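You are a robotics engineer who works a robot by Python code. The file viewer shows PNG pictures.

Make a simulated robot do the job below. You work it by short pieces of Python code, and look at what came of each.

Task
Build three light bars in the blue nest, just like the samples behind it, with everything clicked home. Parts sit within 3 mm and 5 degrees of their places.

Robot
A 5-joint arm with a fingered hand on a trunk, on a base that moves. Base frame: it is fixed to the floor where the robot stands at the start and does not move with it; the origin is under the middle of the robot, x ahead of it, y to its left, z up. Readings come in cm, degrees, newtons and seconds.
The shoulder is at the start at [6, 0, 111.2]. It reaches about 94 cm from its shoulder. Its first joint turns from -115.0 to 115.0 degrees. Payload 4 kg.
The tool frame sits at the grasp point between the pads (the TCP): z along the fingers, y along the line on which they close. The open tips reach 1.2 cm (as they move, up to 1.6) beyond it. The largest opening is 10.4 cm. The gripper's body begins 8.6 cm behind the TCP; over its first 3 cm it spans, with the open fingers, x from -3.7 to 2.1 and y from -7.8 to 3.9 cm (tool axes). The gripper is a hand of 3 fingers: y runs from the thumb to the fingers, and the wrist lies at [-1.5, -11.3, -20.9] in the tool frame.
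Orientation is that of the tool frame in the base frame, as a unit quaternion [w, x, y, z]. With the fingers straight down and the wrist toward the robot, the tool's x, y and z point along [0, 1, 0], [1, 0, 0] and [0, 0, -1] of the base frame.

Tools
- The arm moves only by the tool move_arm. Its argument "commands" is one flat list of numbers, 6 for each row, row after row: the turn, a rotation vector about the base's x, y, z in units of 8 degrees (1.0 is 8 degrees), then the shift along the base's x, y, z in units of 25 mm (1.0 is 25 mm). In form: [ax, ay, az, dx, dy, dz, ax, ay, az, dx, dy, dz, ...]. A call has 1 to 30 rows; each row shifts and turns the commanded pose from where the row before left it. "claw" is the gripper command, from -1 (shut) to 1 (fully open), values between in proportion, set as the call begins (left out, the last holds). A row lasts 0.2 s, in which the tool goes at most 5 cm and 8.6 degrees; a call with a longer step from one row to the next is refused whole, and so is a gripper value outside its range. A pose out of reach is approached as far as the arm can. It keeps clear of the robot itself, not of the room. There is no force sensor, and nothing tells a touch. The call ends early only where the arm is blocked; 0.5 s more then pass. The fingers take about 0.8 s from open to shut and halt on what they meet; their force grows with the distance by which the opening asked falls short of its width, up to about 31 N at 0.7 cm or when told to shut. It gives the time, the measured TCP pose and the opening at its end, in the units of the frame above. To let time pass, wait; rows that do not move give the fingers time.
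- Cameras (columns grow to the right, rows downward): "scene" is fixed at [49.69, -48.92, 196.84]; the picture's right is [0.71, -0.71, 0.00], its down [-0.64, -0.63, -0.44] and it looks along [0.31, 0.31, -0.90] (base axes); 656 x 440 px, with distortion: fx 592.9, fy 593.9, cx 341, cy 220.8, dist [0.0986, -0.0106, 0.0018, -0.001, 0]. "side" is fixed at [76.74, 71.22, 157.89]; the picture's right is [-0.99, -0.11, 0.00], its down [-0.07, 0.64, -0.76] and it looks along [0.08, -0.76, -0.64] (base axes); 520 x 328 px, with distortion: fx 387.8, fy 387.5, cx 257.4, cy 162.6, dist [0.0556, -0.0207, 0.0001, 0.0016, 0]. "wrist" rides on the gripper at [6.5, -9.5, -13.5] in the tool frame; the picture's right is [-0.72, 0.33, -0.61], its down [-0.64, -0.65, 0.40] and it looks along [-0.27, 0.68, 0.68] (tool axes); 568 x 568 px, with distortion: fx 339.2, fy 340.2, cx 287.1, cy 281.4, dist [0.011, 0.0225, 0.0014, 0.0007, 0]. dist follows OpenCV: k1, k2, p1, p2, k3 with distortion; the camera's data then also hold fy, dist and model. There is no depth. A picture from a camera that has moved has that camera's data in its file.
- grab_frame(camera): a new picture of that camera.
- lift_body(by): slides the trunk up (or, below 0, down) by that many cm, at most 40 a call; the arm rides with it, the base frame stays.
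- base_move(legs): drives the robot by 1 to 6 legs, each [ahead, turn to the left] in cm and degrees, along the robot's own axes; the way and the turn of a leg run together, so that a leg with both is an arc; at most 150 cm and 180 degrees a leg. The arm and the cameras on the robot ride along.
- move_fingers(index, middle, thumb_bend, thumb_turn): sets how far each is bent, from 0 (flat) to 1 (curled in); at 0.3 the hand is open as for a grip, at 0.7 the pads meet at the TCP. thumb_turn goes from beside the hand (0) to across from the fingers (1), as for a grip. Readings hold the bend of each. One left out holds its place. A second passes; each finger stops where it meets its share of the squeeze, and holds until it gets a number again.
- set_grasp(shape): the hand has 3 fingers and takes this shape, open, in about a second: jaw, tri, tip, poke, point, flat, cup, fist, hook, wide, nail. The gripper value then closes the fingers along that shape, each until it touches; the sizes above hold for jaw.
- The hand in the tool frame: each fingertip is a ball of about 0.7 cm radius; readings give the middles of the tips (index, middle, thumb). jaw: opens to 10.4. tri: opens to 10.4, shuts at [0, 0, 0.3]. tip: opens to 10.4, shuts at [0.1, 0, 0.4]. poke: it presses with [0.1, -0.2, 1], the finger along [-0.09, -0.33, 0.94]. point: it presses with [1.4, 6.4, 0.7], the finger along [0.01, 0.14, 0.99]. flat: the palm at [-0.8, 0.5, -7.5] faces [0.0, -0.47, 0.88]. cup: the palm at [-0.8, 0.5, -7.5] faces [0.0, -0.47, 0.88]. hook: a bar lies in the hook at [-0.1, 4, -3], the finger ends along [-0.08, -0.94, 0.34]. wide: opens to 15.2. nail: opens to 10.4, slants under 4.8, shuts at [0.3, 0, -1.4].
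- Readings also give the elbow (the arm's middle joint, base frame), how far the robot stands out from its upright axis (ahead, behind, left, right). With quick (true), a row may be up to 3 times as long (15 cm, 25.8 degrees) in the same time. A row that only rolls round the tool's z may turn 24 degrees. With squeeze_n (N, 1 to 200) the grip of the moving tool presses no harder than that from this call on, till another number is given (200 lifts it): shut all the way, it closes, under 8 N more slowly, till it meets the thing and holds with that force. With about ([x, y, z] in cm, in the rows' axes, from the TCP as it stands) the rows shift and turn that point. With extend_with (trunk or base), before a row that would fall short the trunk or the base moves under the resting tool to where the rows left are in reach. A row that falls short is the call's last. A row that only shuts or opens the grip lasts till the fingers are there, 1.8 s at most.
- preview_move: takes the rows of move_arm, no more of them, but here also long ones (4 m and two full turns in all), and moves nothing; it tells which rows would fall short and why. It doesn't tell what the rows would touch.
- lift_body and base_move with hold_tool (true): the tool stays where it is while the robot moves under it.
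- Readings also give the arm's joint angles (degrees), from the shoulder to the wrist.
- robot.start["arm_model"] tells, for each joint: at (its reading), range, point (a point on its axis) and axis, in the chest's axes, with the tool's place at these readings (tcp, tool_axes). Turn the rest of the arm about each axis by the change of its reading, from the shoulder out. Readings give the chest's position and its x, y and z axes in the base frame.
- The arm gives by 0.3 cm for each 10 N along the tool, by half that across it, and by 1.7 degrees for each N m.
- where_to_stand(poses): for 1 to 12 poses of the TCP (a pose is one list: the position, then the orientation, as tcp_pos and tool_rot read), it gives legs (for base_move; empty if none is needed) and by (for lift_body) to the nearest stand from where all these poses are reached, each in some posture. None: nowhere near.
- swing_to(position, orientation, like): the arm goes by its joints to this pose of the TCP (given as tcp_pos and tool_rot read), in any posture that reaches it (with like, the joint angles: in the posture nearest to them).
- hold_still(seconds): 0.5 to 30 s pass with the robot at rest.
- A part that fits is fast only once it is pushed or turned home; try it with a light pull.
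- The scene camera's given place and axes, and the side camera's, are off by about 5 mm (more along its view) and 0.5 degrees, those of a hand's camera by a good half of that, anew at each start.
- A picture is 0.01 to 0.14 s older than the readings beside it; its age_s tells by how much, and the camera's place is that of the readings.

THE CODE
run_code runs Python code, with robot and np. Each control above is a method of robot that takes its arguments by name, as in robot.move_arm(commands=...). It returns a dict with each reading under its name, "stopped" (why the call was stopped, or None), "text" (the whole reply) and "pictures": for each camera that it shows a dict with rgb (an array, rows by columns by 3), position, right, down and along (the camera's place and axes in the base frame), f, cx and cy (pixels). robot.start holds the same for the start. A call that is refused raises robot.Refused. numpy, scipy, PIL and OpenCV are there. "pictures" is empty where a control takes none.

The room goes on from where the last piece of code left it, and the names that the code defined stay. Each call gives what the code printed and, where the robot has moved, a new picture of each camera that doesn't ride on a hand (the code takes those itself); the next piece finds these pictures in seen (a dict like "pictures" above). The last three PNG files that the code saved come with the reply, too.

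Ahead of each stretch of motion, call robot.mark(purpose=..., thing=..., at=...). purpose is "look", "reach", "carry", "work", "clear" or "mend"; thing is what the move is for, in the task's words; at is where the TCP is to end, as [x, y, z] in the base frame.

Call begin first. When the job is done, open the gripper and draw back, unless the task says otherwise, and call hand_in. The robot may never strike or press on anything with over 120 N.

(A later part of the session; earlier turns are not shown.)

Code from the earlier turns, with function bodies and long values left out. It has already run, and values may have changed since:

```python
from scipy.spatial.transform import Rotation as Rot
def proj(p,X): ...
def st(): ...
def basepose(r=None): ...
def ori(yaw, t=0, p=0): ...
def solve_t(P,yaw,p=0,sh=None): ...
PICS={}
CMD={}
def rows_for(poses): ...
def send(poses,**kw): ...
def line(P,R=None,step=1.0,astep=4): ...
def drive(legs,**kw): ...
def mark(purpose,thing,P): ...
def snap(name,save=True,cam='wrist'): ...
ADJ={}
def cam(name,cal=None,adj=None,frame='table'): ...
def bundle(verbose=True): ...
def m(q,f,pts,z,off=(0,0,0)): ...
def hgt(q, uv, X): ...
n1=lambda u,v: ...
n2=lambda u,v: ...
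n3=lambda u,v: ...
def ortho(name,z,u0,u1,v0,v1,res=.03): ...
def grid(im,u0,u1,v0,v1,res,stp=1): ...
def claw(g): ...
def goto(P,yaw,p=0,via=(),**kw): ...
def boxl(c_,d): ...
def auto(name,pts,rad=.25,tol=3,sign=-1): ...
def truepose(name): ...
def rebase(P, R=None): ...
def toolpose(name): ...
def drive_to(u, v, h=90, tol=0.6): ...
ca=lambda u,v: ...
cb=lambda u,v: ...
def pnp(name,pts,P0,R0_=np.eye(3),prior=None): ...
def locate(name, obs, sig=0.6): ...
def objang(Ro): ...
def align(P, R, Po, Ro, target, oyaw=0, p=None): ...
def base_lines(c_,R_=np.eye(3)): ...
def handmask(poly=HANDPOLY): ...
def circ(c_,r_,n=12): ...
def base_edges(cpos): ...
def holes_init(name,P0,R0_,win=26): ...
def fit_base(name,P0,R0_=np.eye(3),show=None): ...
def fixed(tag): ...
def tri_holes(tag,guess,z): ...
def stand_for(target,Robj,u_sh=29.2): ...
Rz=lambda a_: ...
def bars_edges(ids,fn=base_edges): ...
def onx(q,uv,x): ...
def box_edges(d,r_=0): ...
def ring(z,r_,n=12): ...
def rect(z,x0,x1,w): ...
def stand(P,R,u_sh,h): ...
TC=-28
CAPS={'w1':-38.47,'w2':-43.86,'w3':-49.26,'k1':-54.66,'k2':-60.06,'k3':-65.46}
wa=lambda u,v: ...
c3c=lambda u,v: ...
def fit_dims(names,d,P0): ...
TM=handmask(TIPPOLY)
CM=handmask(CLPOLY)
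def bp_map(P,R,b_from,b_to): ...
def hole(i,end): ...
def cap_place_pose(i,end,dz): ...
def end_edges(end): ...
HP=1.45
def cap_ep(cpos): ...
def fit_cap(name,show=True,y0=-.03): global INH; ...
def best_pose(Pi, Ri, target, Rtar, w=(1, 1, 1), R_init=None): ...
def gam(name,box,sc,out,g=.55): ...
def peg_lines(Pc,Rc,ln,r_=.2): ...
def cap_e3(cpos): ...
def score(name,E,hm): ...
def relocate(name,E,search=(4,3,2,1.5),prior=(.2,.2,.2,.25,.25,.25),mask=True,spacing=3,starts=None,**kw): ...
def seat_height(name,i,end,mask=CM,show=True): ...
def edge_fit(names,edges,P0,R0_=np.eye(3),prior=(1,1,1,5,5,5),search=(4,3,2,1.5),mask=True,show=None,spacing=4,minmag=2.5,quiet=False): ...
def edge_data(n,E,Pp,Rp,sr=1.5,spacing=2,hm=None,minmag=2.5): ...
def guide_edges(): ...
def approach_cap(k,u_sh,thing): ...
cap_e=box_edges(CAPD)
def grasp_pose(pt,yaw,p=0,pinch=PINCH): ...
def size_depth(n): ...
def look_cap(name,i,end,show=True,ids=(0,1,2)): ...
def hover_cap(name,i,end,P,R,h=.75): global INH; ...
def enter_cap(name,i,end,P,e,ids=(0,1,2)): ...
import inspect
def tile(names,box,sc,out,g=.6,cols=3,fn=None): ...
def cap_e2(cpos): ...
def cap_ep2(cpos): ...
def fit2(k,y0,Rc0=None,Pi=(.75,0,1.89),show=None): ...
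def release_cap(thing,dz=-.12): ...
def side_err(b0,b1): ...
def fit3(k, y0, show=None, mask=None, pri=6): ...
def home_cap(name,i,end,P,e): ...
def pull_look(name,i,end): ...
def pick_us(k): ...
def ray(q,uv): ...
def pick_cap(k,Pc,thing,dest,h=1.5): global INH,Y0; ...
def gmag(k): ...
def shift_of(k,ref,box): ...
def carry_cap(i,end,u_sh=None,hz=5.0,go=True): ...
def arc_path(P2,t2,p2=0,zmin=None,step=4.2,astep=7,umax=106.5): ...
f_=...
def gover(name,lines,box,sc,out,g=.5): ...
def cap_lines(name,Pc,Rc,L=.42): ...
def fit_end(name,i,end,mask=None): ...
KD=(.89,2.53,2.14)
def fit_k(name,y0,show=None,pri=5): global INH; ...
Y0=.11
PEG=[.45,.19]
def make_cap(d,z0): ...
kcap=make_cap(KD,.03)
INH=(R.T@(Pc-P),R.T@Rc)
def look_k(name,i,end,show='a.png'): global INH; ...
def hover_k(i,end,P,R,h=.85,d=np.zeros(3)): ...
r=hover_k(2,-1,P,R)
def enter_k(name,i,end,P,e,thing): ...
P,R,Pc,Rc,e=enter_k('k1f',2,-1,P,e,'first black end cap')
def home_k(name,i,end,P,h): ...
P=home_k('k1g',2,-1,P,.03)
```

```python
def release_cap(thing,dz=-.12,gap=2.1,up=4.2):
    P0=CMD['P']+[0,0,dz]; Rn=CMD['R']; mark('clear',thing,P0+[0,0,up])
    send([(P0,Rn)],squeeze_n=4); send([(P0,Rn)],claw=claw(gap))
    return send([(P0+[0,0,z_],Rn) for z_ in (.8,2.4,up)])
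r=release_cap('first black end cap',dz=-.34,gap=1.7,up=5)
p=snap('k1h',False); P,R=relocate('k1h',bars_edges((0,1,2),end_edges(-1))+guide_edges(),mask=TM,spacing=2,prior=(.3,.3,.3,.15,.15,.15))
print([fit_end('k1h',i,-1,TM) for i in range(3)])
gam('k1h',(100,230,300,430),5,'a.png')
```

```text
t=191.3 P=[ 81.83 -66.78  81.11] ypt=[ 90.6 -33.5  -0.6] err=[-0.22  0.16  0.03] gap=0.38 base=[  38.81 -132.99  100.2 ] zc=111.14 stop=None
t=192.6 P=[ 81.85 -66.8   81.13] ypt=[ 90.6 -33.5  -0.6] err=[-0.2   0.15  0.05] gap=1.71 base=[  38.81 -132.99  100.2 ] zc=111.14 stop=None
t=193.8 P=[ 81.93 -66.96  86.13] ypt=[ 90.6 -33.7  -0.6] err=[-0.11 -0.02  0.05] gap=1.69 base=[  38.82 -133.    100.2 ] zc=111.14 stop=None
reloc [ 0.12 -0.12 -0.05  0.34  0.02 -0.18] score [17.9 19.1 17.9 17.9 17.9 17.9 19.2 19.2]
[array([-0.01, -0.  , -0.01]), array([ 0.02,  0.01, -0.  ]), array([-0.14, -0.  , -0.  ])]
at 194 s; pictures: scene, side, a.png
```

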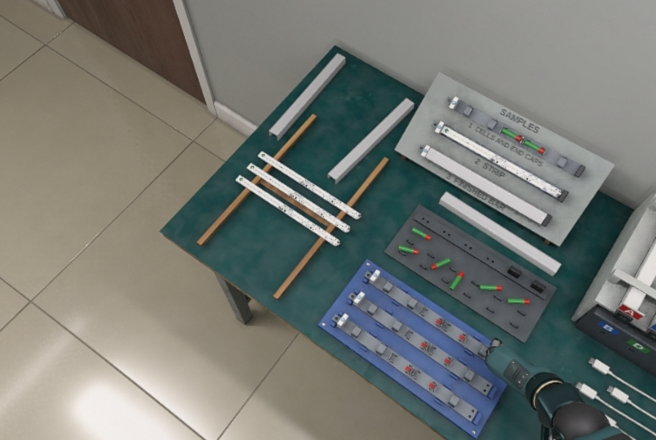

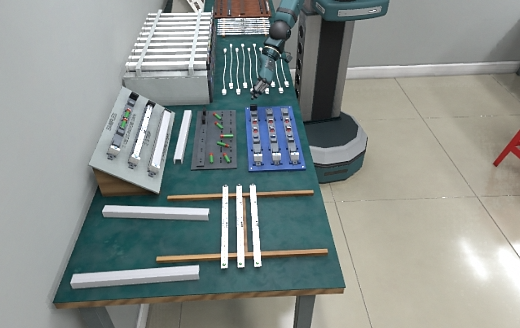

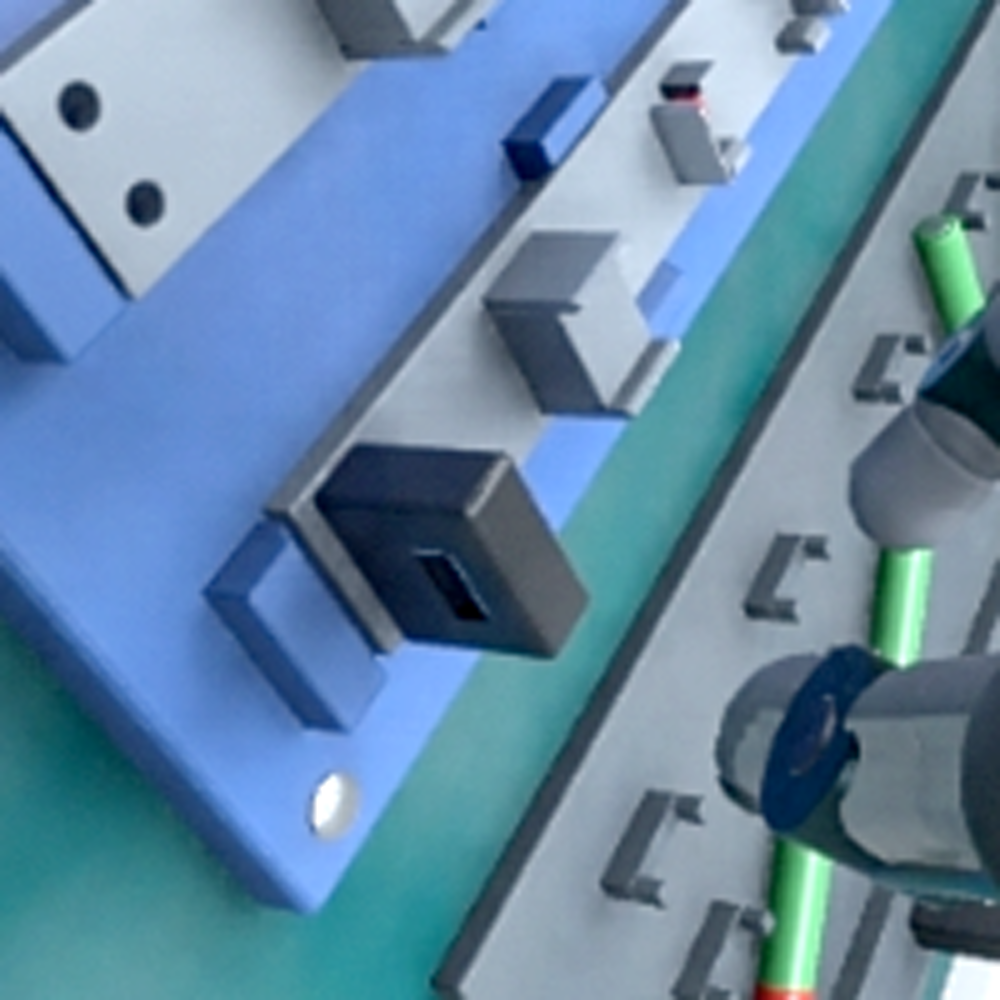

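```python
def approach_cap(k,u_sh,thing):
    G=np.array([100.25,CAPS[k]-.1,81.0]); mark('reach',thing,G)
    b_=stand(G+[0,.17,0],ori(0,TC),u_sh,77); legs=drive_to(*b_,tol=1.8); print(b_,legs); r=drive(legs)
    Pa=G+[0,.17,3.3]; ps=arc_path(Pa,solve_t(Pa,0),zmin=86.5,step=4.8,astep=8)
    pv=robot.preview_move(commands=rows_for(ps))['text']; assert pv.startswith('every'),pv
    r=send(ps,claw=claw(2.2)); print(len(ps),r['fingertips'],r['joint angles']); return snap(k+'a',False)
def pick_us(k):
    G=np.array([100.25,CAPS[k]+.07,81.0]); c_=[(abs(side_err(basepose(),stand(G,ori(0,TC),us,77))[0]-.8),us) for us in np.arange(36,41.1,.25)]; print(min(c_)); return min(c_)[1]
print(pick_us('k2'), side_err(basepose(),stand(np.array([100.25,CAPS['k2']+.07,81.0]),ori(0,TC),41,77)))
p=approach_cap('k2',pick_us('k2'),'second black end cap')
Pc,Rc=edge_fit('k2a',cap_e,[100.35,CAPS['k2']-.15,79.02],prior=(.3,.3,.02,.05,.05,.05),mask=TM,spacing=1.5,search=(7,4,2,1.5),minmag=1.5,show=dict(box=(130,250,330,450),sc=4))
```

```text
(np.float64(0.9456350395187014), np.float64(41.0))
41.0 (np.float64(1.7456350395187015), np.float64(105.49666786953766))
(np.float64(0.9456350395187014), np.float64(41.0))
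[ 39.65 -27.49  77.  ] [[np.float64(106.22094810941256), np.float64(-23.201796396040237)]]
t=199.3 P=[107.51  16.58  86.1 ] ypt=[ 67.1 -33.5  -0.7] err=[0. 0. 0.] gap=1.69 base=[ 41.76 -27.11  76.8 ] zc=111.14 stop=None
t=203.4 P=[100.16 -60.21  84.45] ypt=[  0.  -29.4   0.1] err=[-0.09 -0.22  0.15] gap=2.09 base=[ 41.76 -27.11  76.74] zc=111.14 stop=None
18 [[0.01, 1.82, 0.47], [-0.93, -0.31, -4.75], [-0.01, -1.92, 0.3]] [110.0, 53.3, 0.0, 87.4, 0.0, -6.5, -43.2]
fit [100.35 -60.29  78.97] angles [ 0.02  0.   -0.01] n 86 med 0.24 sd [0.01 0.02 0.02 0.05 0.05 0.05]
at 203 s; pictures: scene, side, o.png
```

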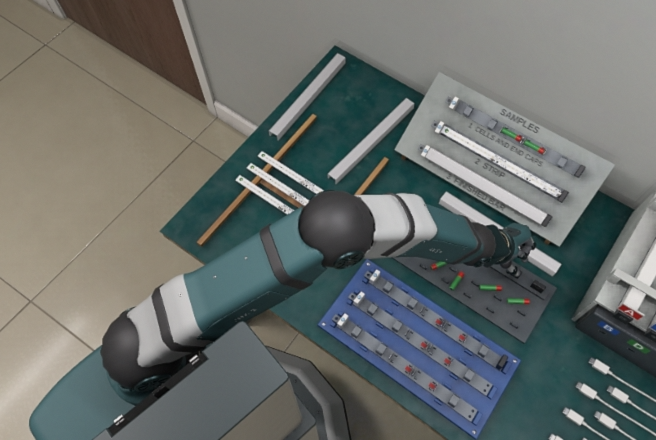

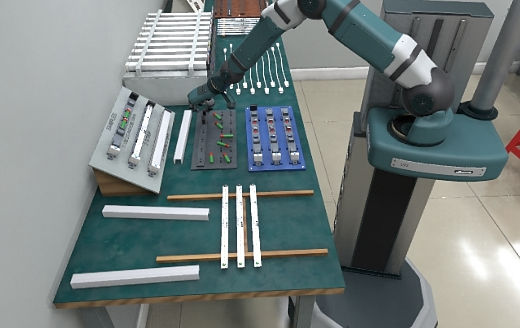

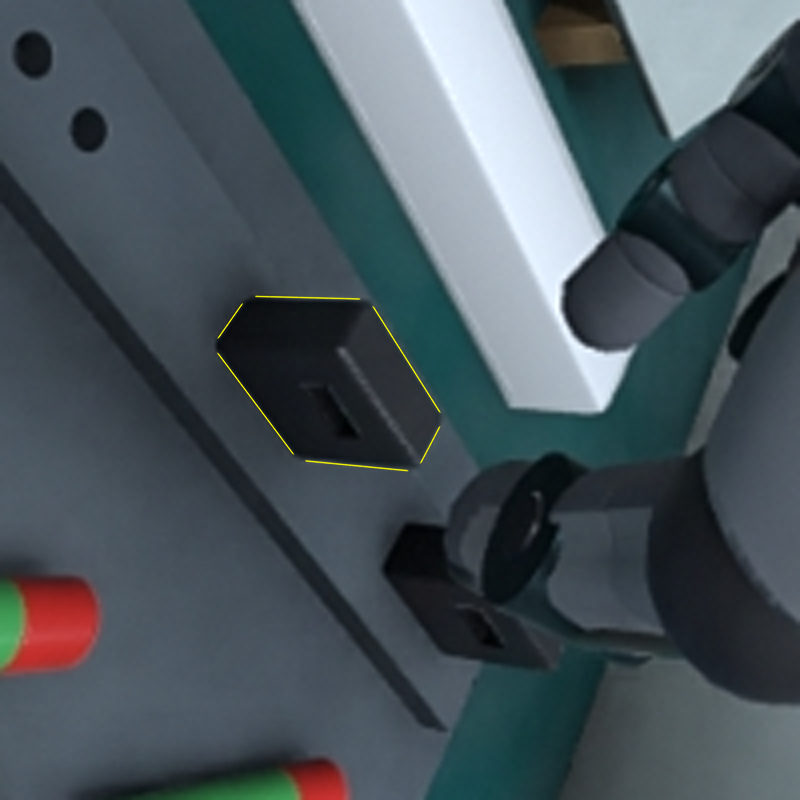

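```python
Pc,Rc=edge_fit('k2a',cap_e,[100.25,CAPS['k2']-.05,79.15],prior=(.3,.3,.005,.05,.05,.05),mask=TM,spacing=1.5,search=(7,4,2,1.5),minmag=1.5)
pick_cap('k2',Pc,'second black end cap',hole(1,-1)+[-.25,0,1.8],h=1.35)
f_=np.array(PICS['k2c']['state']['fingertips']); print(f_,shift_of('k2c','w2c',(248,352,285,384)))
Pc,Rc=fit_k('k2c',Y0,'a.png',pri=3)
```

```text
fit [100.23 -60.15  79.15] angles [ 0.02  0.   -0.02] n 89 med 0.53 sd [0.01 0.01 0.01 0.05 0.05 0.05]
[100.08 -59.78  80.95] [ -0.   -29.27   0.  ]
t=204.5 P=[ 99.97 -59.69  80.85] ypt=[  0.1 -29.4   0.1] err=[-0.11  0.09 -0.1 ] gap=2.09 base=[ 41.78 -27.12  76.74] zc=111.14 stop=None
fit [100.19 -60.08  79.13] angles [ 0. -0. -0.] n 31 med 0.22 sd [0.03 0.03 0.03 0.05 0.05 0.05]
pinch err [-0.   -0.09  0.11]
t=206.0 P=[ 99.98 -59.67  80.87] ypt=[  0.1 -29.3  -0. ] err=[-0.11  0.11 -0.08] gap=0.44 base=[ 41.78 -27.12  76.74] zc=111.14 stop=None
[[ 0.17  0.91  0.43]
 [-0.89 -0.27 -5.34]
 [ 0.02 -1.    0.28]]
Traceback (most recent call last):
  File "code117", line 2, in <module>
    pick_cap('k2',Pc,'second black end cap',hole(1,-1)+[-.25,0,1.8],h=1.35)
    ~~~~~~~~^^^^^^^^^^^^^^^^^^^^^^^^^^^^^^^^^^^^^^^^^^^^^^^^^^^^^^^^^^^^^^^
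  File "code103", line 19, in pick_cap
    assert r['finger_gap']>.45
           ^^^^^^^^^^^^^^^^^^^
AssertionError
at 206 s; pictures: scene, side
```

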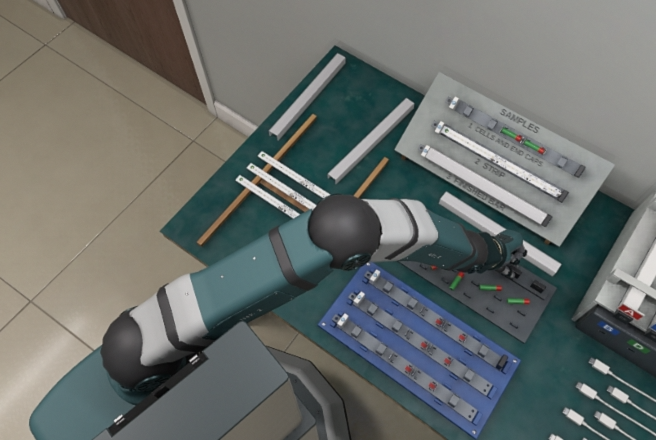

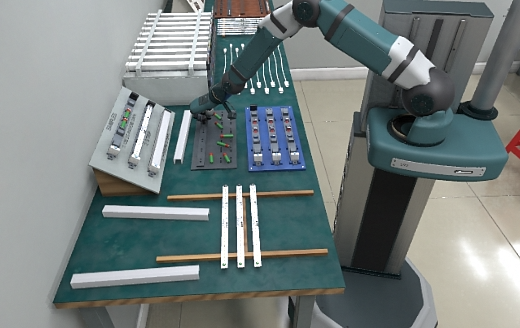

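```python
def lift_k(k,thing,dest):
    global INH,Y0
    G,Rg=CMD['P'].copy(),CMD['R']; mark('carry',thing,dest)
    r=send([(G+[0,0,z_],Rg) for z_ in (.35,1.1,2.3,3.6)]); f_=np.array(r['fingertips']); print(f_)
    assert f_[0,1]-f_[2,1]>1.65
    INH=(np.array([.75,.1,1.6]),Rg.T.copy()); Y0=.12
    p=snap(k+'c',False); print('thumb',shift_of(k+'c','w2c',(248,352,285,384)))
    Pc,Rc=fit_cap(k+'c',False,y0=Y0); P,R=truepose(k+'c'); INH=(R.T@(Pc-P),R.T@Rc)
    Pc,Rc=fit_k(k+'c',Y0,'a.png',pri=3); INH=(R.T@(Pc-P),R.T@Rc)
lift_k('k2','second black end cap',hole(1,-1)+[-.25,0,1.8])
```

```text
t=207.2 P=[100.12 -59.52  84.42] ypt=[  0.1 -29.3  -0. ] err=[ 0.04  0.25 -0.13] gap=0.31 base=[ 41.76 -27.11  76.74] zc=111.14 stop=None
[[ 0.05  0.74  0.39]
 [-0.92 -0.26 -5.96]
 [-0.09 -1.1   0.27]]
thumb [ 0.78  0.4  -0.8 ]
fit [100.3  -59.68  84.07] angles [ 0.65 -1.07  2.79] n 27 med 0.29 sd [0.01 0.04 0.02 1.31 0.79 1.4 ]
bottom [100.23 -59.7   82.62] in hand [0.78 0.05 1.69] tool [100.18 -59.56  84.47] [  0.14 -29.31  -0.1 ]
fit_k 20.2 [100.3  -59.94  82.68] [ 4.09  2.7  -0.06] in hand [0.55 0.11 1.75]
at 207 s; pictures: scene, side, a.png
```

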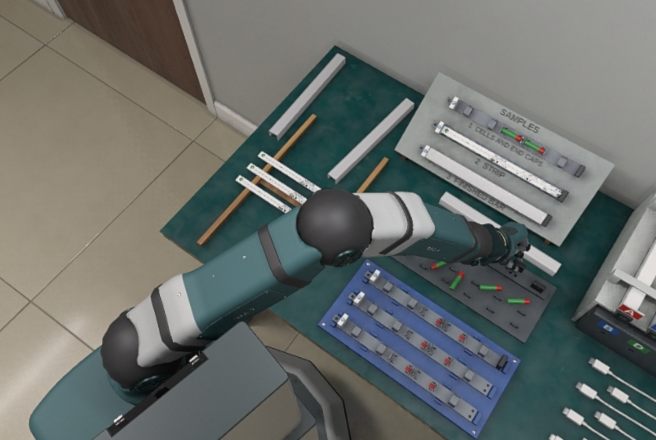

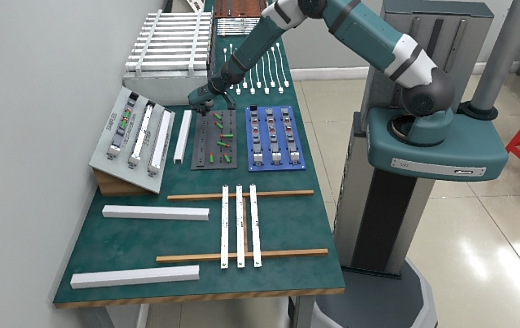

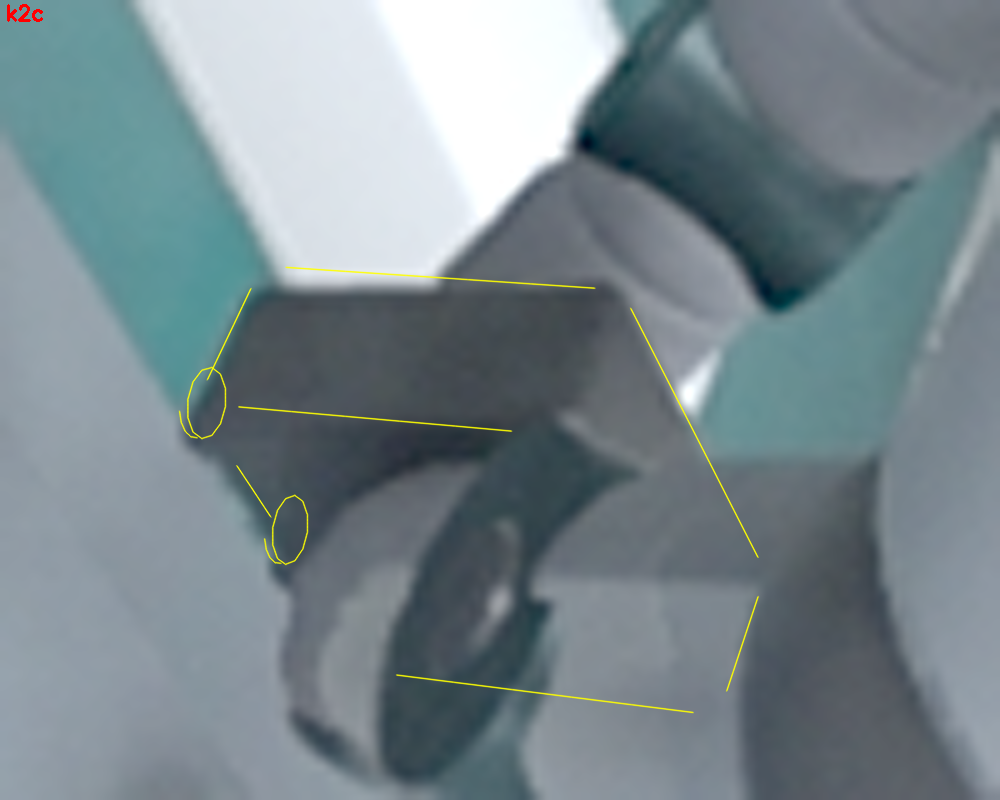

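```python
def fit_k(name,y0,show=None,pri=3,wide=False):
    P_,R_=truepose(name); ax=int(abs(R_[1,1])>abs(R_[0,1])); pr=[.3,.3,.3,pri,pri,pri]; pr[ax]=.005; best=None
    if name+'_g' not in PICS:
        PICS[name+'_g']=dict(PICS[name]); PICS[name+'_g']['rgb']=np.clip((PICS[name]['rgb']/255.)**.6*255*1.3,0,255).astype(np.uint8)
    ADJ[name+'_g']=ADJ.get(name,np.zeros(6)); g_=(-.4,-.2,0,.2,.4) if wide else (-.1,0,.1)
    for dz in g_:
        for dx in g_:
            Pi=INH[0]+INH[1]@[0,0,HP]+[dx,0,dz]; Pi[1]=y0
            try: Pq,Rq=edge_fit(name+'_g',kcap,P_+R_@Pi,R_@INH[1],prior=pr,mask=CM,spacing=1,search=(3,2,1.5,1.5),minmag=2,quiet=True)
            except Exception: continue
            s=score(name+'_g',[Pq+np.array(l)@Rq.T for l in kcap(Rq.T@(cam(name)['position']-Pq))],CM)
            q_,X,U,N=edge_data(name+'_g',kcap(Rq.T@(cam(name)['position']-Pq)),Pq,Rq,1.5,1,CM,3); s=np.exp(-.5*(((proj(q_,Pq+X@Rq.T)-U)*N).sum(1)/.4)**2).sum()
            if best is None or s>best[0]: best=(s,Pq,Rq)
    s,Pq,Rq=best; Pb=Pq-Rq@[0,0,HP]
    if show: gover(name,[Pq+np.array(l)@Rq.T for l in kcap(Rq.T@(cam(name)['position']-Pq))],(220,305,320,385),8,show)
    print('fit_k',round(s,1),Pb,objang(Rq),'in hand',R_.T@(Pb-P_)); return Pb,Rq
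P,R=truepose('k2c'); INH=(np.array([.55,.1,1.8]),R.T.copy()); Y0=.09
Pc,Rc=fit_k('k2c',Y0,'a.png',wide=True); INH=(R.T@(Pc-P),R.T@Rc)
```

```text
fit_k 62.4 [100.16 -60.04  82.62] [-0.24  2.41  4.55] in hand [ 0.49 -0.03  1.85]
at 207 s; pictures: a.png
```

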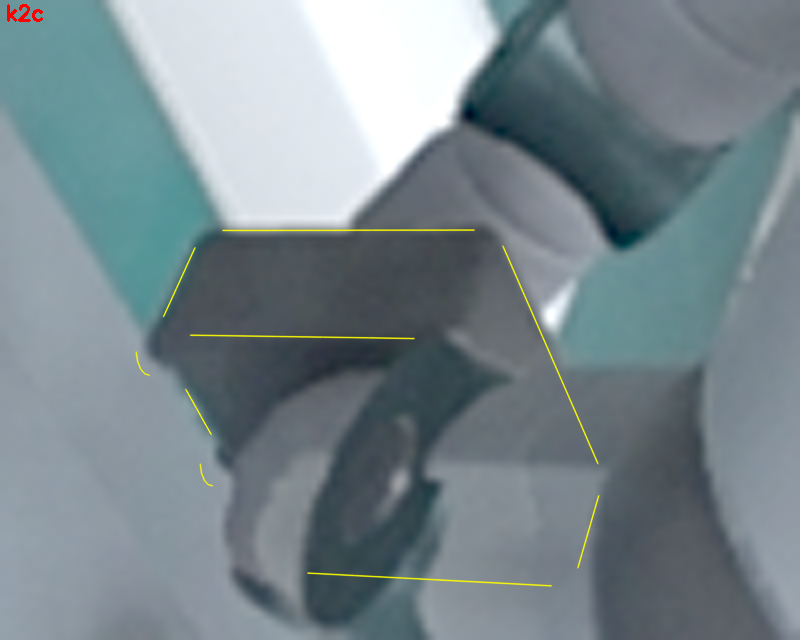

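```python
INH=(np.array([.52,.06,1.83]),R.T@Rot.from_euler('zxy',[-2,1,0],degrees=True).as_matrix())
import types
src=inspect.getsource(carry_cap).replace("r=send(ps); assert r['finger_gap']>.4","r=send(ps); f_=np.array(r['fingertips']); assert f_[0,1]-f_[2,1]>1.65"); exec(src)
r=carry_cap(1,-1)
p=snap('k2d',False); P,R=relocate('k2d',bars_edges((0,1,2),end_edges(-1))+guide_edges(),mask=CM,spacing=2,prior=(.3,.3,.3,.15,.15,.15))
print(r['fingertips'],shift_of('k2d','w2c',(248,352,285,384)),[fit_end('k2d',i,-1) for i in range(3)])
Pc,Rc=fit_k('k2d',Y0,'a.png',wide=True); INH=(R.T@(Pc-P),R.T@Rc)
```

```text
[  38.54 -132.52  100.  ] [ 92.15 -30.31  -0.09] (array([ 41.58,  52.99,  84.3 ,  -3.76, -44.11]), np.float64(0.0010013680101817728))
[[101.3, -57.5, 85.2], [103.4, -53.5, 86.4], [105.3, -49.3, 87.4], [106.3, -44.7, 87.9], [106.5, -39.9, 88.0], [106.5, -35.2, 88.0], [106.5, -30.4, 88.0], [106.5, -25.7, 88.0], [106.5, -21.0, 88.0], [106.5, -16.2, 88.0]]
t=211.3 P=[101.73  18.43  86.23] ypt=[ 68.9 -30.4  -0.1] err=[-0.05  0.09 -0.03] gap=0.31 base=[ 41.78 -27.1   76.74] zc=111.14 stop=None
[[np.float64(-106.20011354851502), np.float64(23.259048570711514)]]
t=216.9 P=[ 75.94 -68.83  86.28] ypt=[ 92.2 -30.4  -0.2] err=[0. 0. 0.] gap=0.23 base=[  38.56 -134.3   100.  ] zc=111.19 stop=None
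reloc [ 0.2  -0.1  -0.11  0.11  0.05 -0.11] score [20.7 20.7 20.7 20.7 20.7 20.7 20.7 20.7]
[[0.05, 0.74, 0.39], [-0.92, -0.26, -5.96], [-0.09, -1.1, 0.27]] [ 0.72  0.2  -2.4 ] [array([-0.01, -0.  , -0.  ]), array([ 0.03,  0.01, -0.  ]), array([-0.12, -0.18, -0.  ])]
fit_k 60.7 [ 76.67 -68.84  84.32] [90.43  1.79  2.05] in hand [0.52 0.03 1.87]
at 217 s; pictures: scene, side, a.png
```

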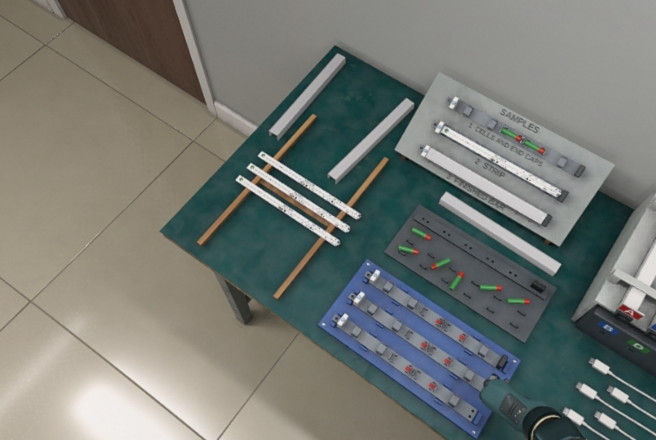

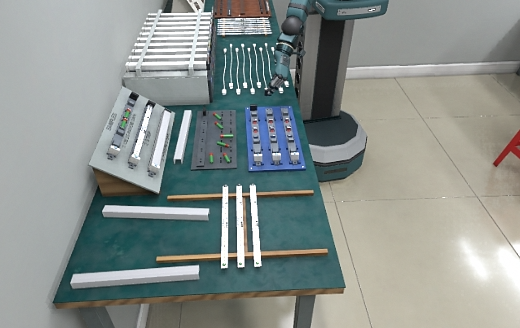

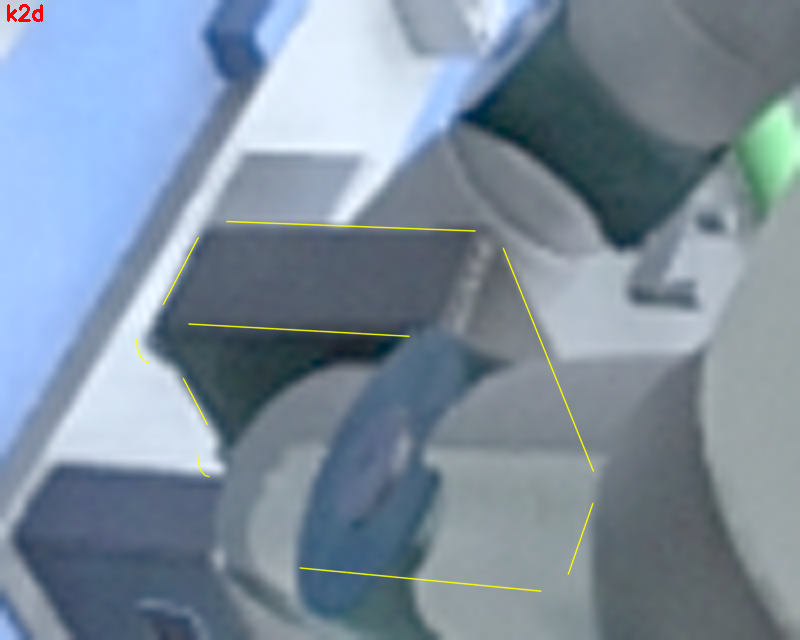

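```python
def gname(name):
    if name+'_g' not in PICS:
        PICS[name+'_g']=dict(PICS[name]); PICS[name+'_g']['rgb']=np.clip((PICS[name]['rgb']/255.)**.6*255*1.3,0,255).astype(np.uint8)
    ADJ[name+'_g']=ADJ.get(name,np.zeros(6)); return name+'_g'
def make_cap(d,z0,pegs=True):
    be=box_edges(d)
    def fn(cpos):
        cpos=cpos+[0,0,HP-z0]; sx=np.sign(cpos[0]); sy=np.sign(cpos[1]); E=[]
        for l in be(cpos):
            l=np.array(l)
            if pegs and abs(l[0,2])+abs(l[1,2])<1e-6 and abs(l[0,0]-l[1,0])<1e-6: l[:,1]=[sy*.25,sy*.72]
            E.append(l)
        E.append(np.array([[sx*(d[0]/2-.01),sy*(d[1]/2-.01),.25],[sx*(d[0]/2-.01),sy*(d[1]/2-.01),d[2]-.3]]))
        a=np.radians(np.linspace(-40,40,5))
        if pegs is True:
            for y_ in (-.6,.6): E.append(np.c_[sx*PEG[1]*np.cos(a),y_+PEG[1]*np.sin(a),-np.ones(5)*(PEG[0]+z0)])
        return [l+[0,0,z0-HP] for l in E]
    return fn
nop=make_cap(KD,.03,pegs=False); mid_=make_cap(KD,.03,pegs='mid')
for n,P0,R0,m,mod in [('k1f',hole(2,-1)+[0,0,HP],Rz(90),CM,nop),('k1g',hole(2,-1)+[0,0,HP+.4],Rz(90),CM,nop),('k1h',hole(2,-1)+[0,0,HP],Rz(90),TM,nop),('k1a',np.array([100.34,-54.84,78.98+HP]),np.eye(3),TM,nop),('k2a',np.array([100.35,-60.29,78.97+HP]),np.eye(3),TM,nop),('k2b',np.array([100.19,-60.08,79.13+HP]),np.eye(3),TM,nop),('k1b',np.array([100.65,-55.09,79.03+HP]),np.eye(3),TM,nop)]:
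    print(n,end=' '); edge_fit(gname(n),mod,P0,R0,prior=(.3,.3,.01,5,5,5),mask=m,spacing=1,search=(4,3,2,1.5,1.5),minmag=2)
for n,P0,R0 in [('k1d',[81.69,-66.43,84.61+HP],Rz(85)),('k1e',[81.99,-66.97,80.31+HP],Rz(89)),('k2d',[76.67,-68.84,84.32+HP],Rz(90))]:
    print(n,end=' '); edge_fit(gname(n),mid_,P0,R0,prior=(.3,.01,.3,5,5,5),mask=CM,spacing=1,search=(3,2,1.5,1.5),minmag=2)
```

```text
k1f fit [ 81.99 -66.8   80.87] angles [89.62  0.65  5.64] n 105 med 0.14 sd [0.02 0.02 0.01 0.73 0.72 0.54]
k1g fit [ 81.94 -66.85  81.27] angles [90.55 -0.63  2.69] n 102 med 0.19 sd [0.02 0.02 0.01 0.83 0.85 0.59]
k1h fit [ 81.98 -66.91  80.87] angles [89.13  0.02  0.74] n 150 med 0.14 sd [0.01 0.01 0.01 0.34 0.54 0.3 ]
k1a fit [100.35 -54.81  80.44] angles [0.09 0.36 2.23] n 140 med 0.12 sd [0.01 0.01 0.01 0.53 0.37 0.28]
k2a fit [100.36 -60.29  80.43] angles [-0.12  0.59  2.27] n 148 med 0.12 sd [0.01 0.01 0.01 0.49 0.36 0.26]
k2b fit [100.31 -59.96  80.58] angles [7.57 1.26 5.35] n 65 med 0.36 sd [0.02 0.02 0.01 1.06 1.26 0.84]
k1b fit [100.71 -54.97  80.48] angles [6.24 5.54 5.61] n 85 med 0.12 sd [0.02 0.02 0.01 1.13 1.04 0.86]
k1d fit [ 81.76 -66.43  86.  ] angles [84.48  3.18  1.45] n 89 med 0.12 sd [0.02 0.01 0.02 0.87 1.11 0.55]
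k1e fit [ 81.85 -66.97  81.78] angles [87.96 -1.47  4.55] n 92 med 0.1 sd [0.02 0.01 0.01 0.87 0.97 0.53]
k2d fit [ 76.66 -68.84  85.82] angles [89.99  1.23  1.9 ] n 77 med 0.2 sd [0.02 0.01 0.02 0.85 1.06 0.7 ]
at 217 s; pictures: none, as the robot has not moved
```

```python
def fit_k(name,y0,show=None,pri=3,wide=False):
    P_,R_=truepose(name); ax=int(abs(R_[1,1])>abs(R_[0,1])); pr=[.3,.3,.3,pri,pri,pri]; pr[ax]=.005; best=None; n=gname(name)
    model=lambda c:kcap(c)+kcap(c)[-2:]*2
    g_=(-.3,-.1,.1,.3) if wide else (-.06,.06)
    for dz in g_:
        for dx in g_:
          for tl in (-4,0,3):
            Pi=INH[0]+INH[1]@[0,0,HP]+[dx,0,dz]; Pi[1]=y0
            try: Pq,Rq=edge_fit(n,model,P_+R_@Pi,R_@INH[1]@Rot.from_euler('y',tl,degrees=True).as_matrix(),prior=pr,mask=CM,spacing=1,search=(3,2,1.5,1.5),minmag=2,quiet=True)
            except Exception: continue
            q_,X,U,N=edge_data(n,model(Rq.T@(cam(name)['position']-Pq)),Pq,Rq,1.5,1,CM,3); s=np.exp(-.5*(((proj(q_,Pq+X@Rq.T)-U)*N).sum(1)/.5)**2).sum()
            if best is None or s>best[0]: best=(s,Pq,Rq)
    s,Pq,Rq=best; Pb=Pq-Rq@[0,0,HP]
    if show: gover(name,[Pq+np.array(l)@Rq.T for l in kcap(Rq.T@(cam(name)['position']-Pq))],(220,305,320,385),8,show)
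    print('fit_k',round(s,1),Pb,objang(Rq),'in hand',R_.T@(Pb-P_)); return Pb,Rq
I2=INH; INH=(np.array([.95,.04,1.35]),truepose('k1e')[1].T@Rot.from_euler('zxy',[0,0,0],degrees=True).as_matrix()@Rz(89)); fit_k('k1e',.11,'b.png'); INH=I2
Y0=.12
Pc,Rc=fit_k('k2d',Y0,'a.png')
```

```text
fit_k 89.5 [ 81.98 -66.95  80.31] [88.99 -3.15  1.33] in hand [0.95 0.06 1.35]
fit_k 69.2 [ 76.78 -68.71  84.32] [91.14 -1.57 -1.26] in hand [0.42 0.14 1.92]
at 217 s; pictures: b.png, a.png
```

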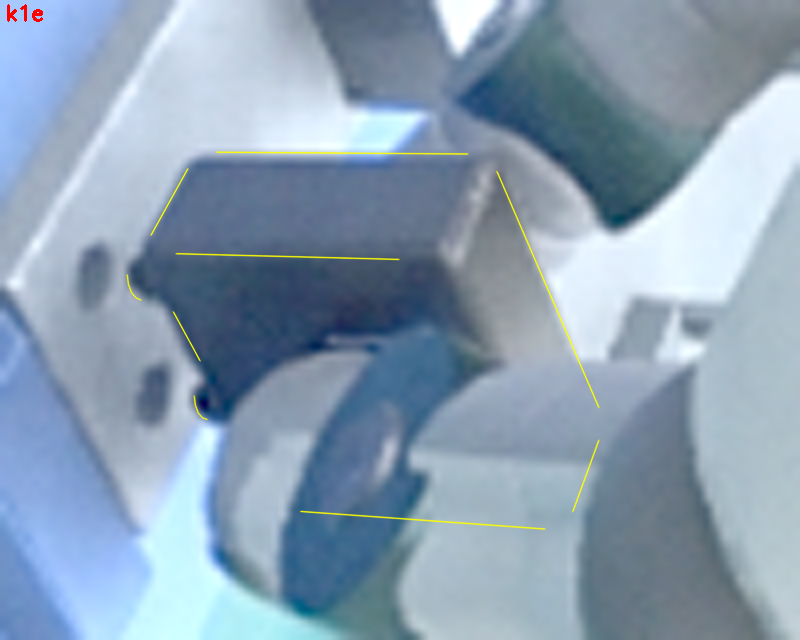

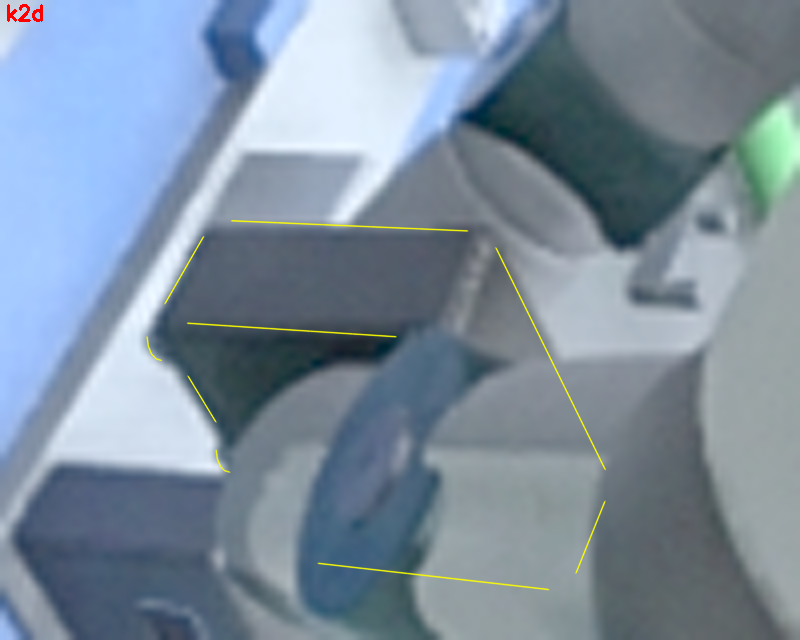

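```python
Y0=.09; Pc,Rc=fit_k('k2d',Y0,None); P,R=truepose('k2d'); INH=(R.T@(Pc-P),R.T@Rc)
r=hover_k(1,-1,P,R,d=np.array([.03,0,0]))
P,R,Pc,Rc,e=look_k('k2e',1,-1); print(r['fingertips'])
```

```text
fit_k 70.0 [ 76.64 -68.85  84.3 ] [90.16  3.41  2.95] in hand [0.55 0.01 1.87]
left over [ 1.55 -0.58  0.75] tool [ 90.23 -32.34  -4.55]
t=218.1 P=[ 75.42 -66.98  82.27] ypt=[ 90.5 -32.1  -4.3] err=[-0.29  0.16  0.13] gap=0.23 base=[  38.57 -134.32  100.07] zc=111.19 stop=None
reloc [ 0.17 -0.11 -0.13  0.18  0.03 -0.09] score [17.7 17.7 17.7 17.7 17.7 17.7 17.7 17.7]
fit_k 71.2 [ 76.31 -66.84  80.29] [91.12 -3.51 -4.2 ] in hand [0.45 0.1  1.87]
bar off [ 0.02  0.01 -0.  ] peg err [0.12 0.16 0.88] lag [-0.01  0.05 -0.04] thumb [ 0.74 -0.4  -1.6 ]
[[0.05, 0.74, 0.39], [-0.92, -0.26, -5.96], [0.11, -1.12, 0.36]]
at 218 s; pictures: scene, side, a.png
```

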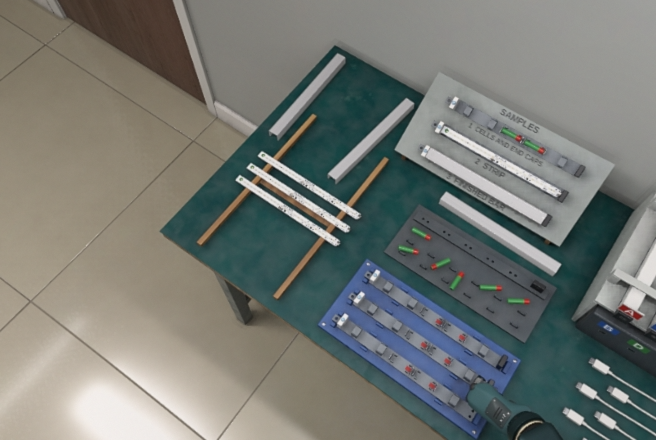

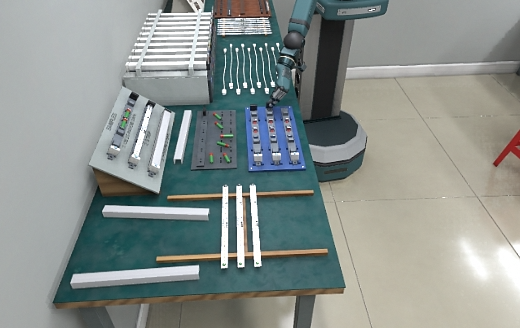

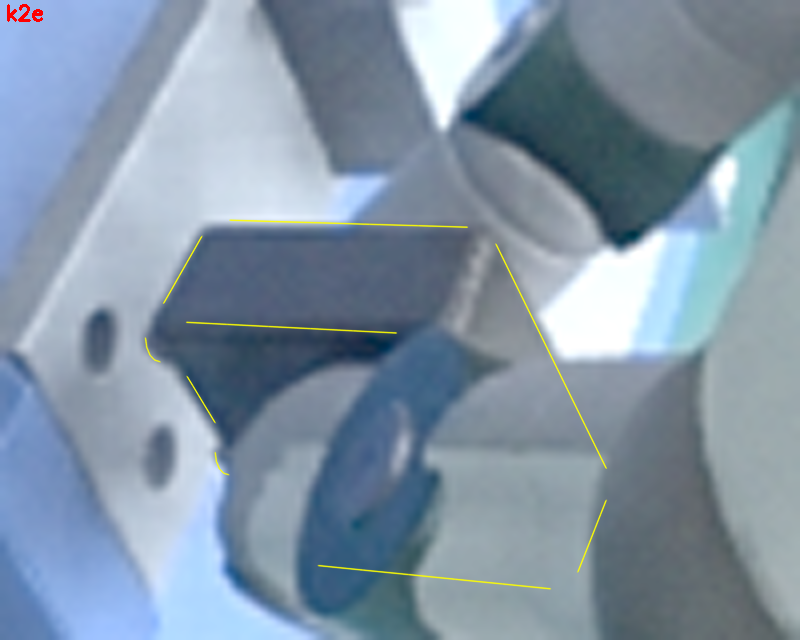

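```python
rebase(P,R); Pn,Rn=best_pose(INH[0]+INH[1]@[0,0,-.4],INH[1],hole(1,-1)+[.02,0,.7-.4],Rz(90),w=(.8,1,1.3))
r=send([(Pn,Rn)])
P,R,Pc,Rc,e=look_k('k2f',1,-1); print(r['fingertips'])
```

```text
left over [ 0.18 -0.07  0.07] tool [ 91.52 -28.41   0.19]
t=218.8 P=[ 75.53 -67.05  81.97] ypt=[ 91.9 -28.5   0.4] err=[-0.19  0.04 -0.  ] gap=0.23 base=[  38.56 -134.33  100.06] zc=111.19 stop=None
reloc [ 0.11 -0.07  0.02  0.21  0.11 -0.07] score [17.9 17.9 17.9 17.9]
fit_k 72.9 [ 76.2  -67.06  80.2 ] [91.1   0.15  0.34] in hand [0.46 0.08 1.84]
bar off [ 0.02  0.01 -0.  ] peg err [-0.02 -0.09  0.78] lag [ 0.   -0.06  0.06] thumb [ 0.76 -0.4  -1.6 ]
[[0.05, 0.74, 0.39], [-0.92, -0.26, -5.96], [0.11, -1.12, 0.36]]
at 219 s; pictures: scene, side, a.png
```

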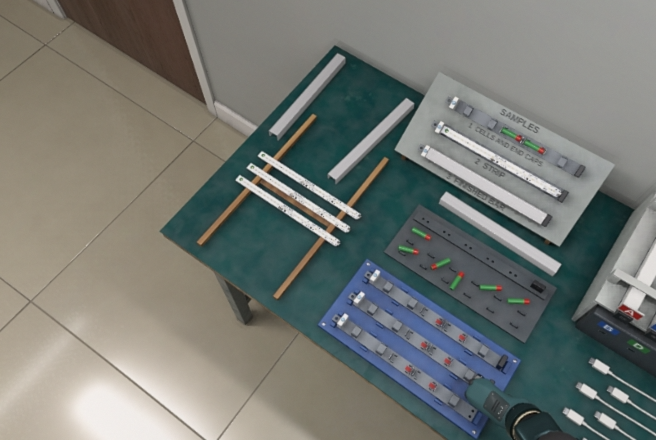

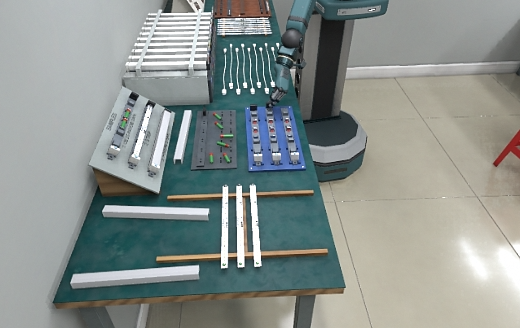

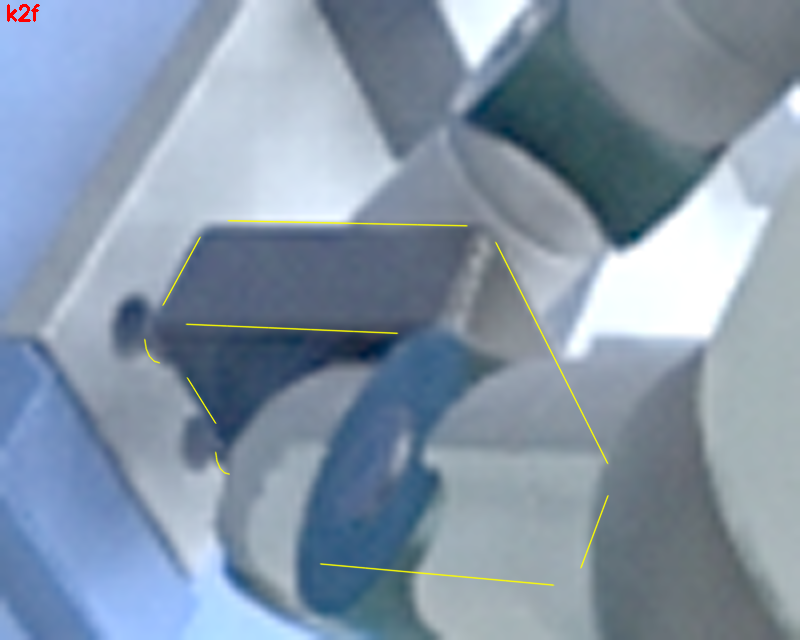

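```python
def enter_k(name,i,end,P,e,thing):
    mark('work',thing,P-[0,0,e[2]])
    Rn=CMD['R']; rebase(P); Pn=P-[e[0],e[1],0]; d=e[2]-.15
    r=send([(Pn-[0,0,d*x],Rn) for x in (.25,.55,.8,1)])
    p=snap(name,False); P2,R2=relocate(name,bars_edges((0,1,2),end_edges(end))+guide_edges(),mask=CM,spacing=2,prior=(.3,.3,.3,.15,.15,.15))
    print('lag',P2-CMD['P'],'height by tool',e[2]+P2[2]-P[2]); return P2,e[2]+P2[2]-P[2]
P,h=enter_k('k2g',1,-1,P,e*[1,.5,1],'second black end cap')
tile(['k1f','k2g'],(200,300,300,400),6,'a.png',cols=2)
```

```text
t=219.8 P=[ 75.58 -67.    81.61] ypt=[ 91.9 -28.5   0.3] err=[-0.17  0.1   0.21] gap=0.23 base=[  38.55 -134.35  100.06] zc=111.17 stop=None
reloc [ 0.14 -0.13  0.06  0.23  0.09 -0.03] score [16.5 16.5 16.5 16.5 16.4 16.5 16.4 16.5]
lag [0.   0.01 0.27] height by tool 0.41914005722260583
at 220 s; pictures: scene, side, a.png
```

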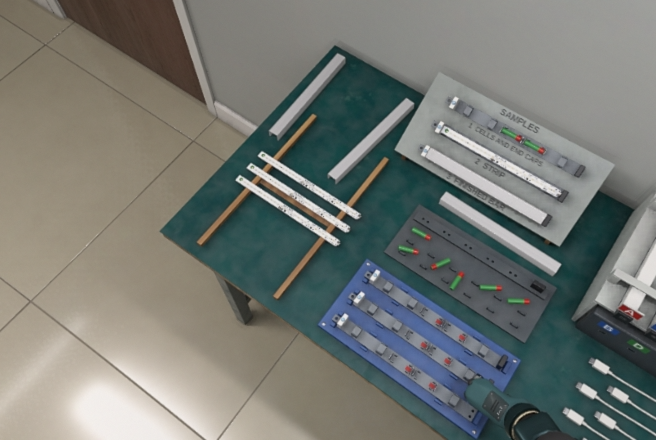

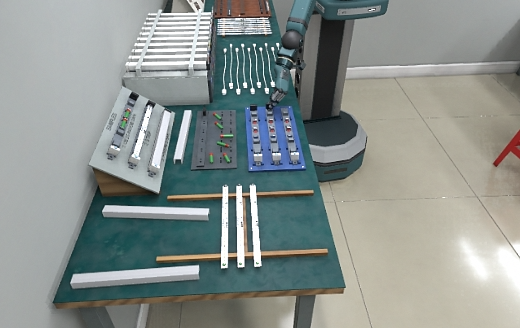

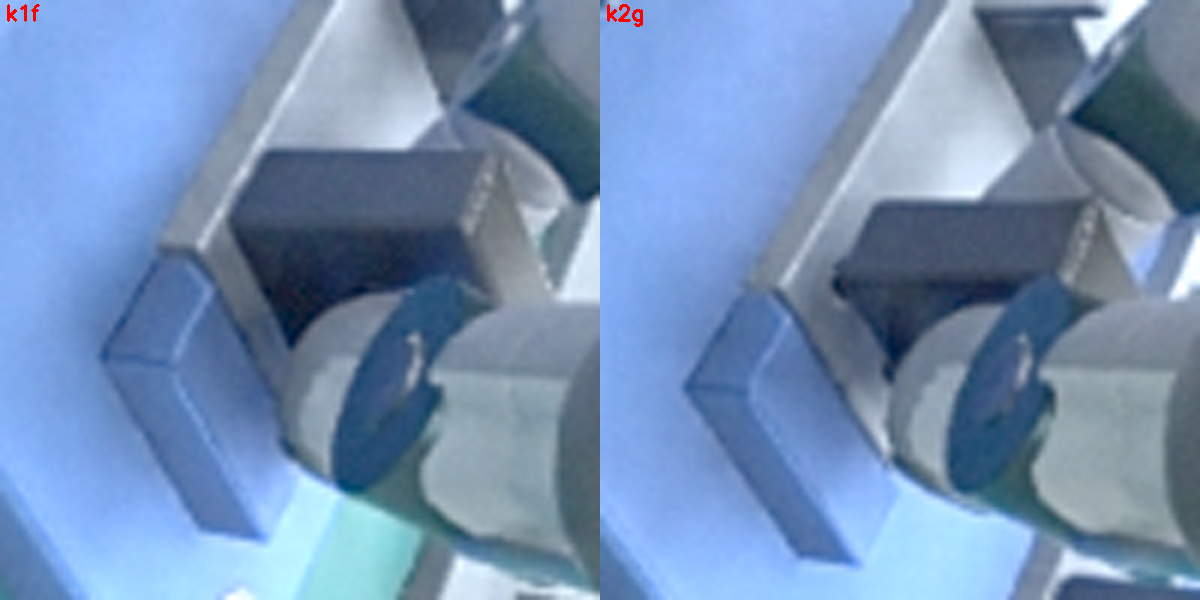

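```python
H=hole(1,-1)+[.02,.01,0]
gover('k2g',[circ(H+[u_,0,0],.25) for u_ in (-.6,.6)],(228,335,258,372),24,'a.png',g=.7)
tile(['k2f','k2g'],(228,335,258,372),20,'b.png',g=.7,cols=2)
Pc,Rc=fit_k('k2g',Y0,None); print(Pc+Rc@[0,0,-.47]-H)
```

```text
fit_k 67.6 [ 76.21 -67.02  79.89] [90.92  1.38  1.24] in hand [0.45 0.06 1.79]
[-0.02 -0.06 -0.  ]
at 220 s; pictures: a.png, b.png
```

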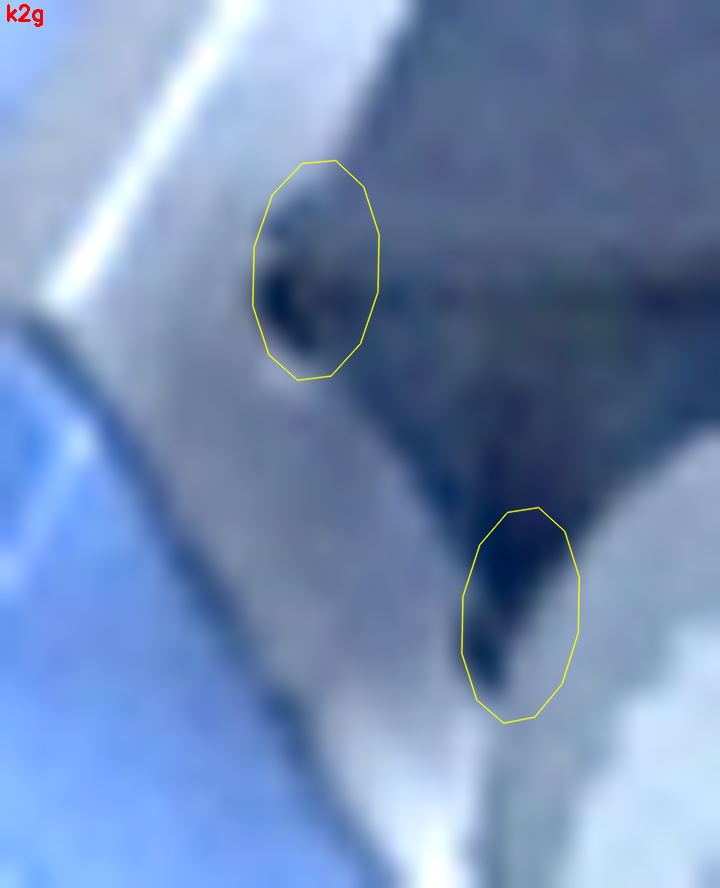

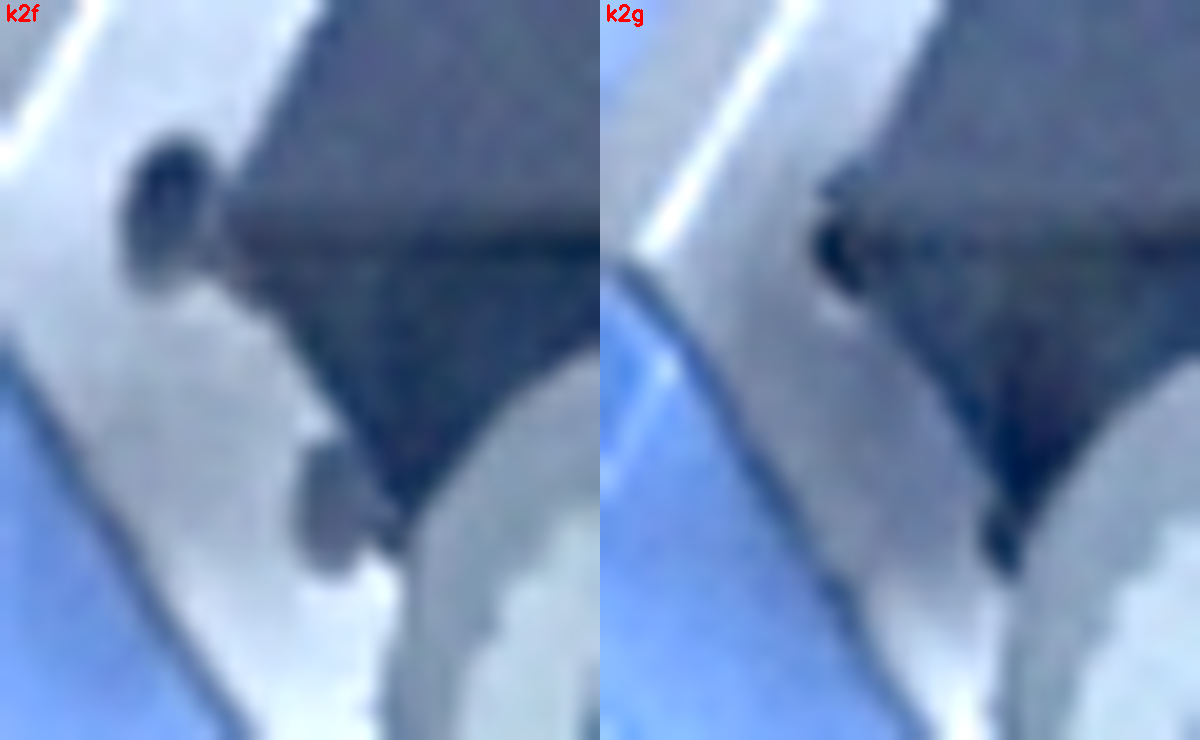

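```python
P0=CMD['P'].copy(); Rn=CMD['R']; Pk=P.copy()
r=send([(P0+[.02,.08,.14],Rn),(P0+[.02,.1,0],Rn),(P0+[.02,.09,-.15],Rn)])
p=snap('k2h',False); P,R=relocate('k2h',bars_edges((0,1,2),end_edges(-1))+guide_edges(),mask=CM,spacing=2,prior=(.3,.3,.3,.15,.15,.15)); print(P-Pk,P-CMD['P'])
tile(['k2g','k2h'],(200,300,300,400),6,'a.png',cols=2)
```

```text
t=220.7 P=[ 75.51 -66.9   81.41] ypt=[ 91.9 -28.3   0.4] err=[-0.26  0.11  0.16] gap=0.22 base=[  38.57 -134.32  100.06] zc=111.16 stop=None
reloc [ 0.2  -0.17 -0.01  0.12 -0.32  0.11] score [17.2 17.3 17.2 17.3 17.3 17.2 17.2 17.3]
[-0.07  0.07 -0.33] [-0.08 -0.01  0.09]
at 221 s; pictures: scene, side, a.png
```

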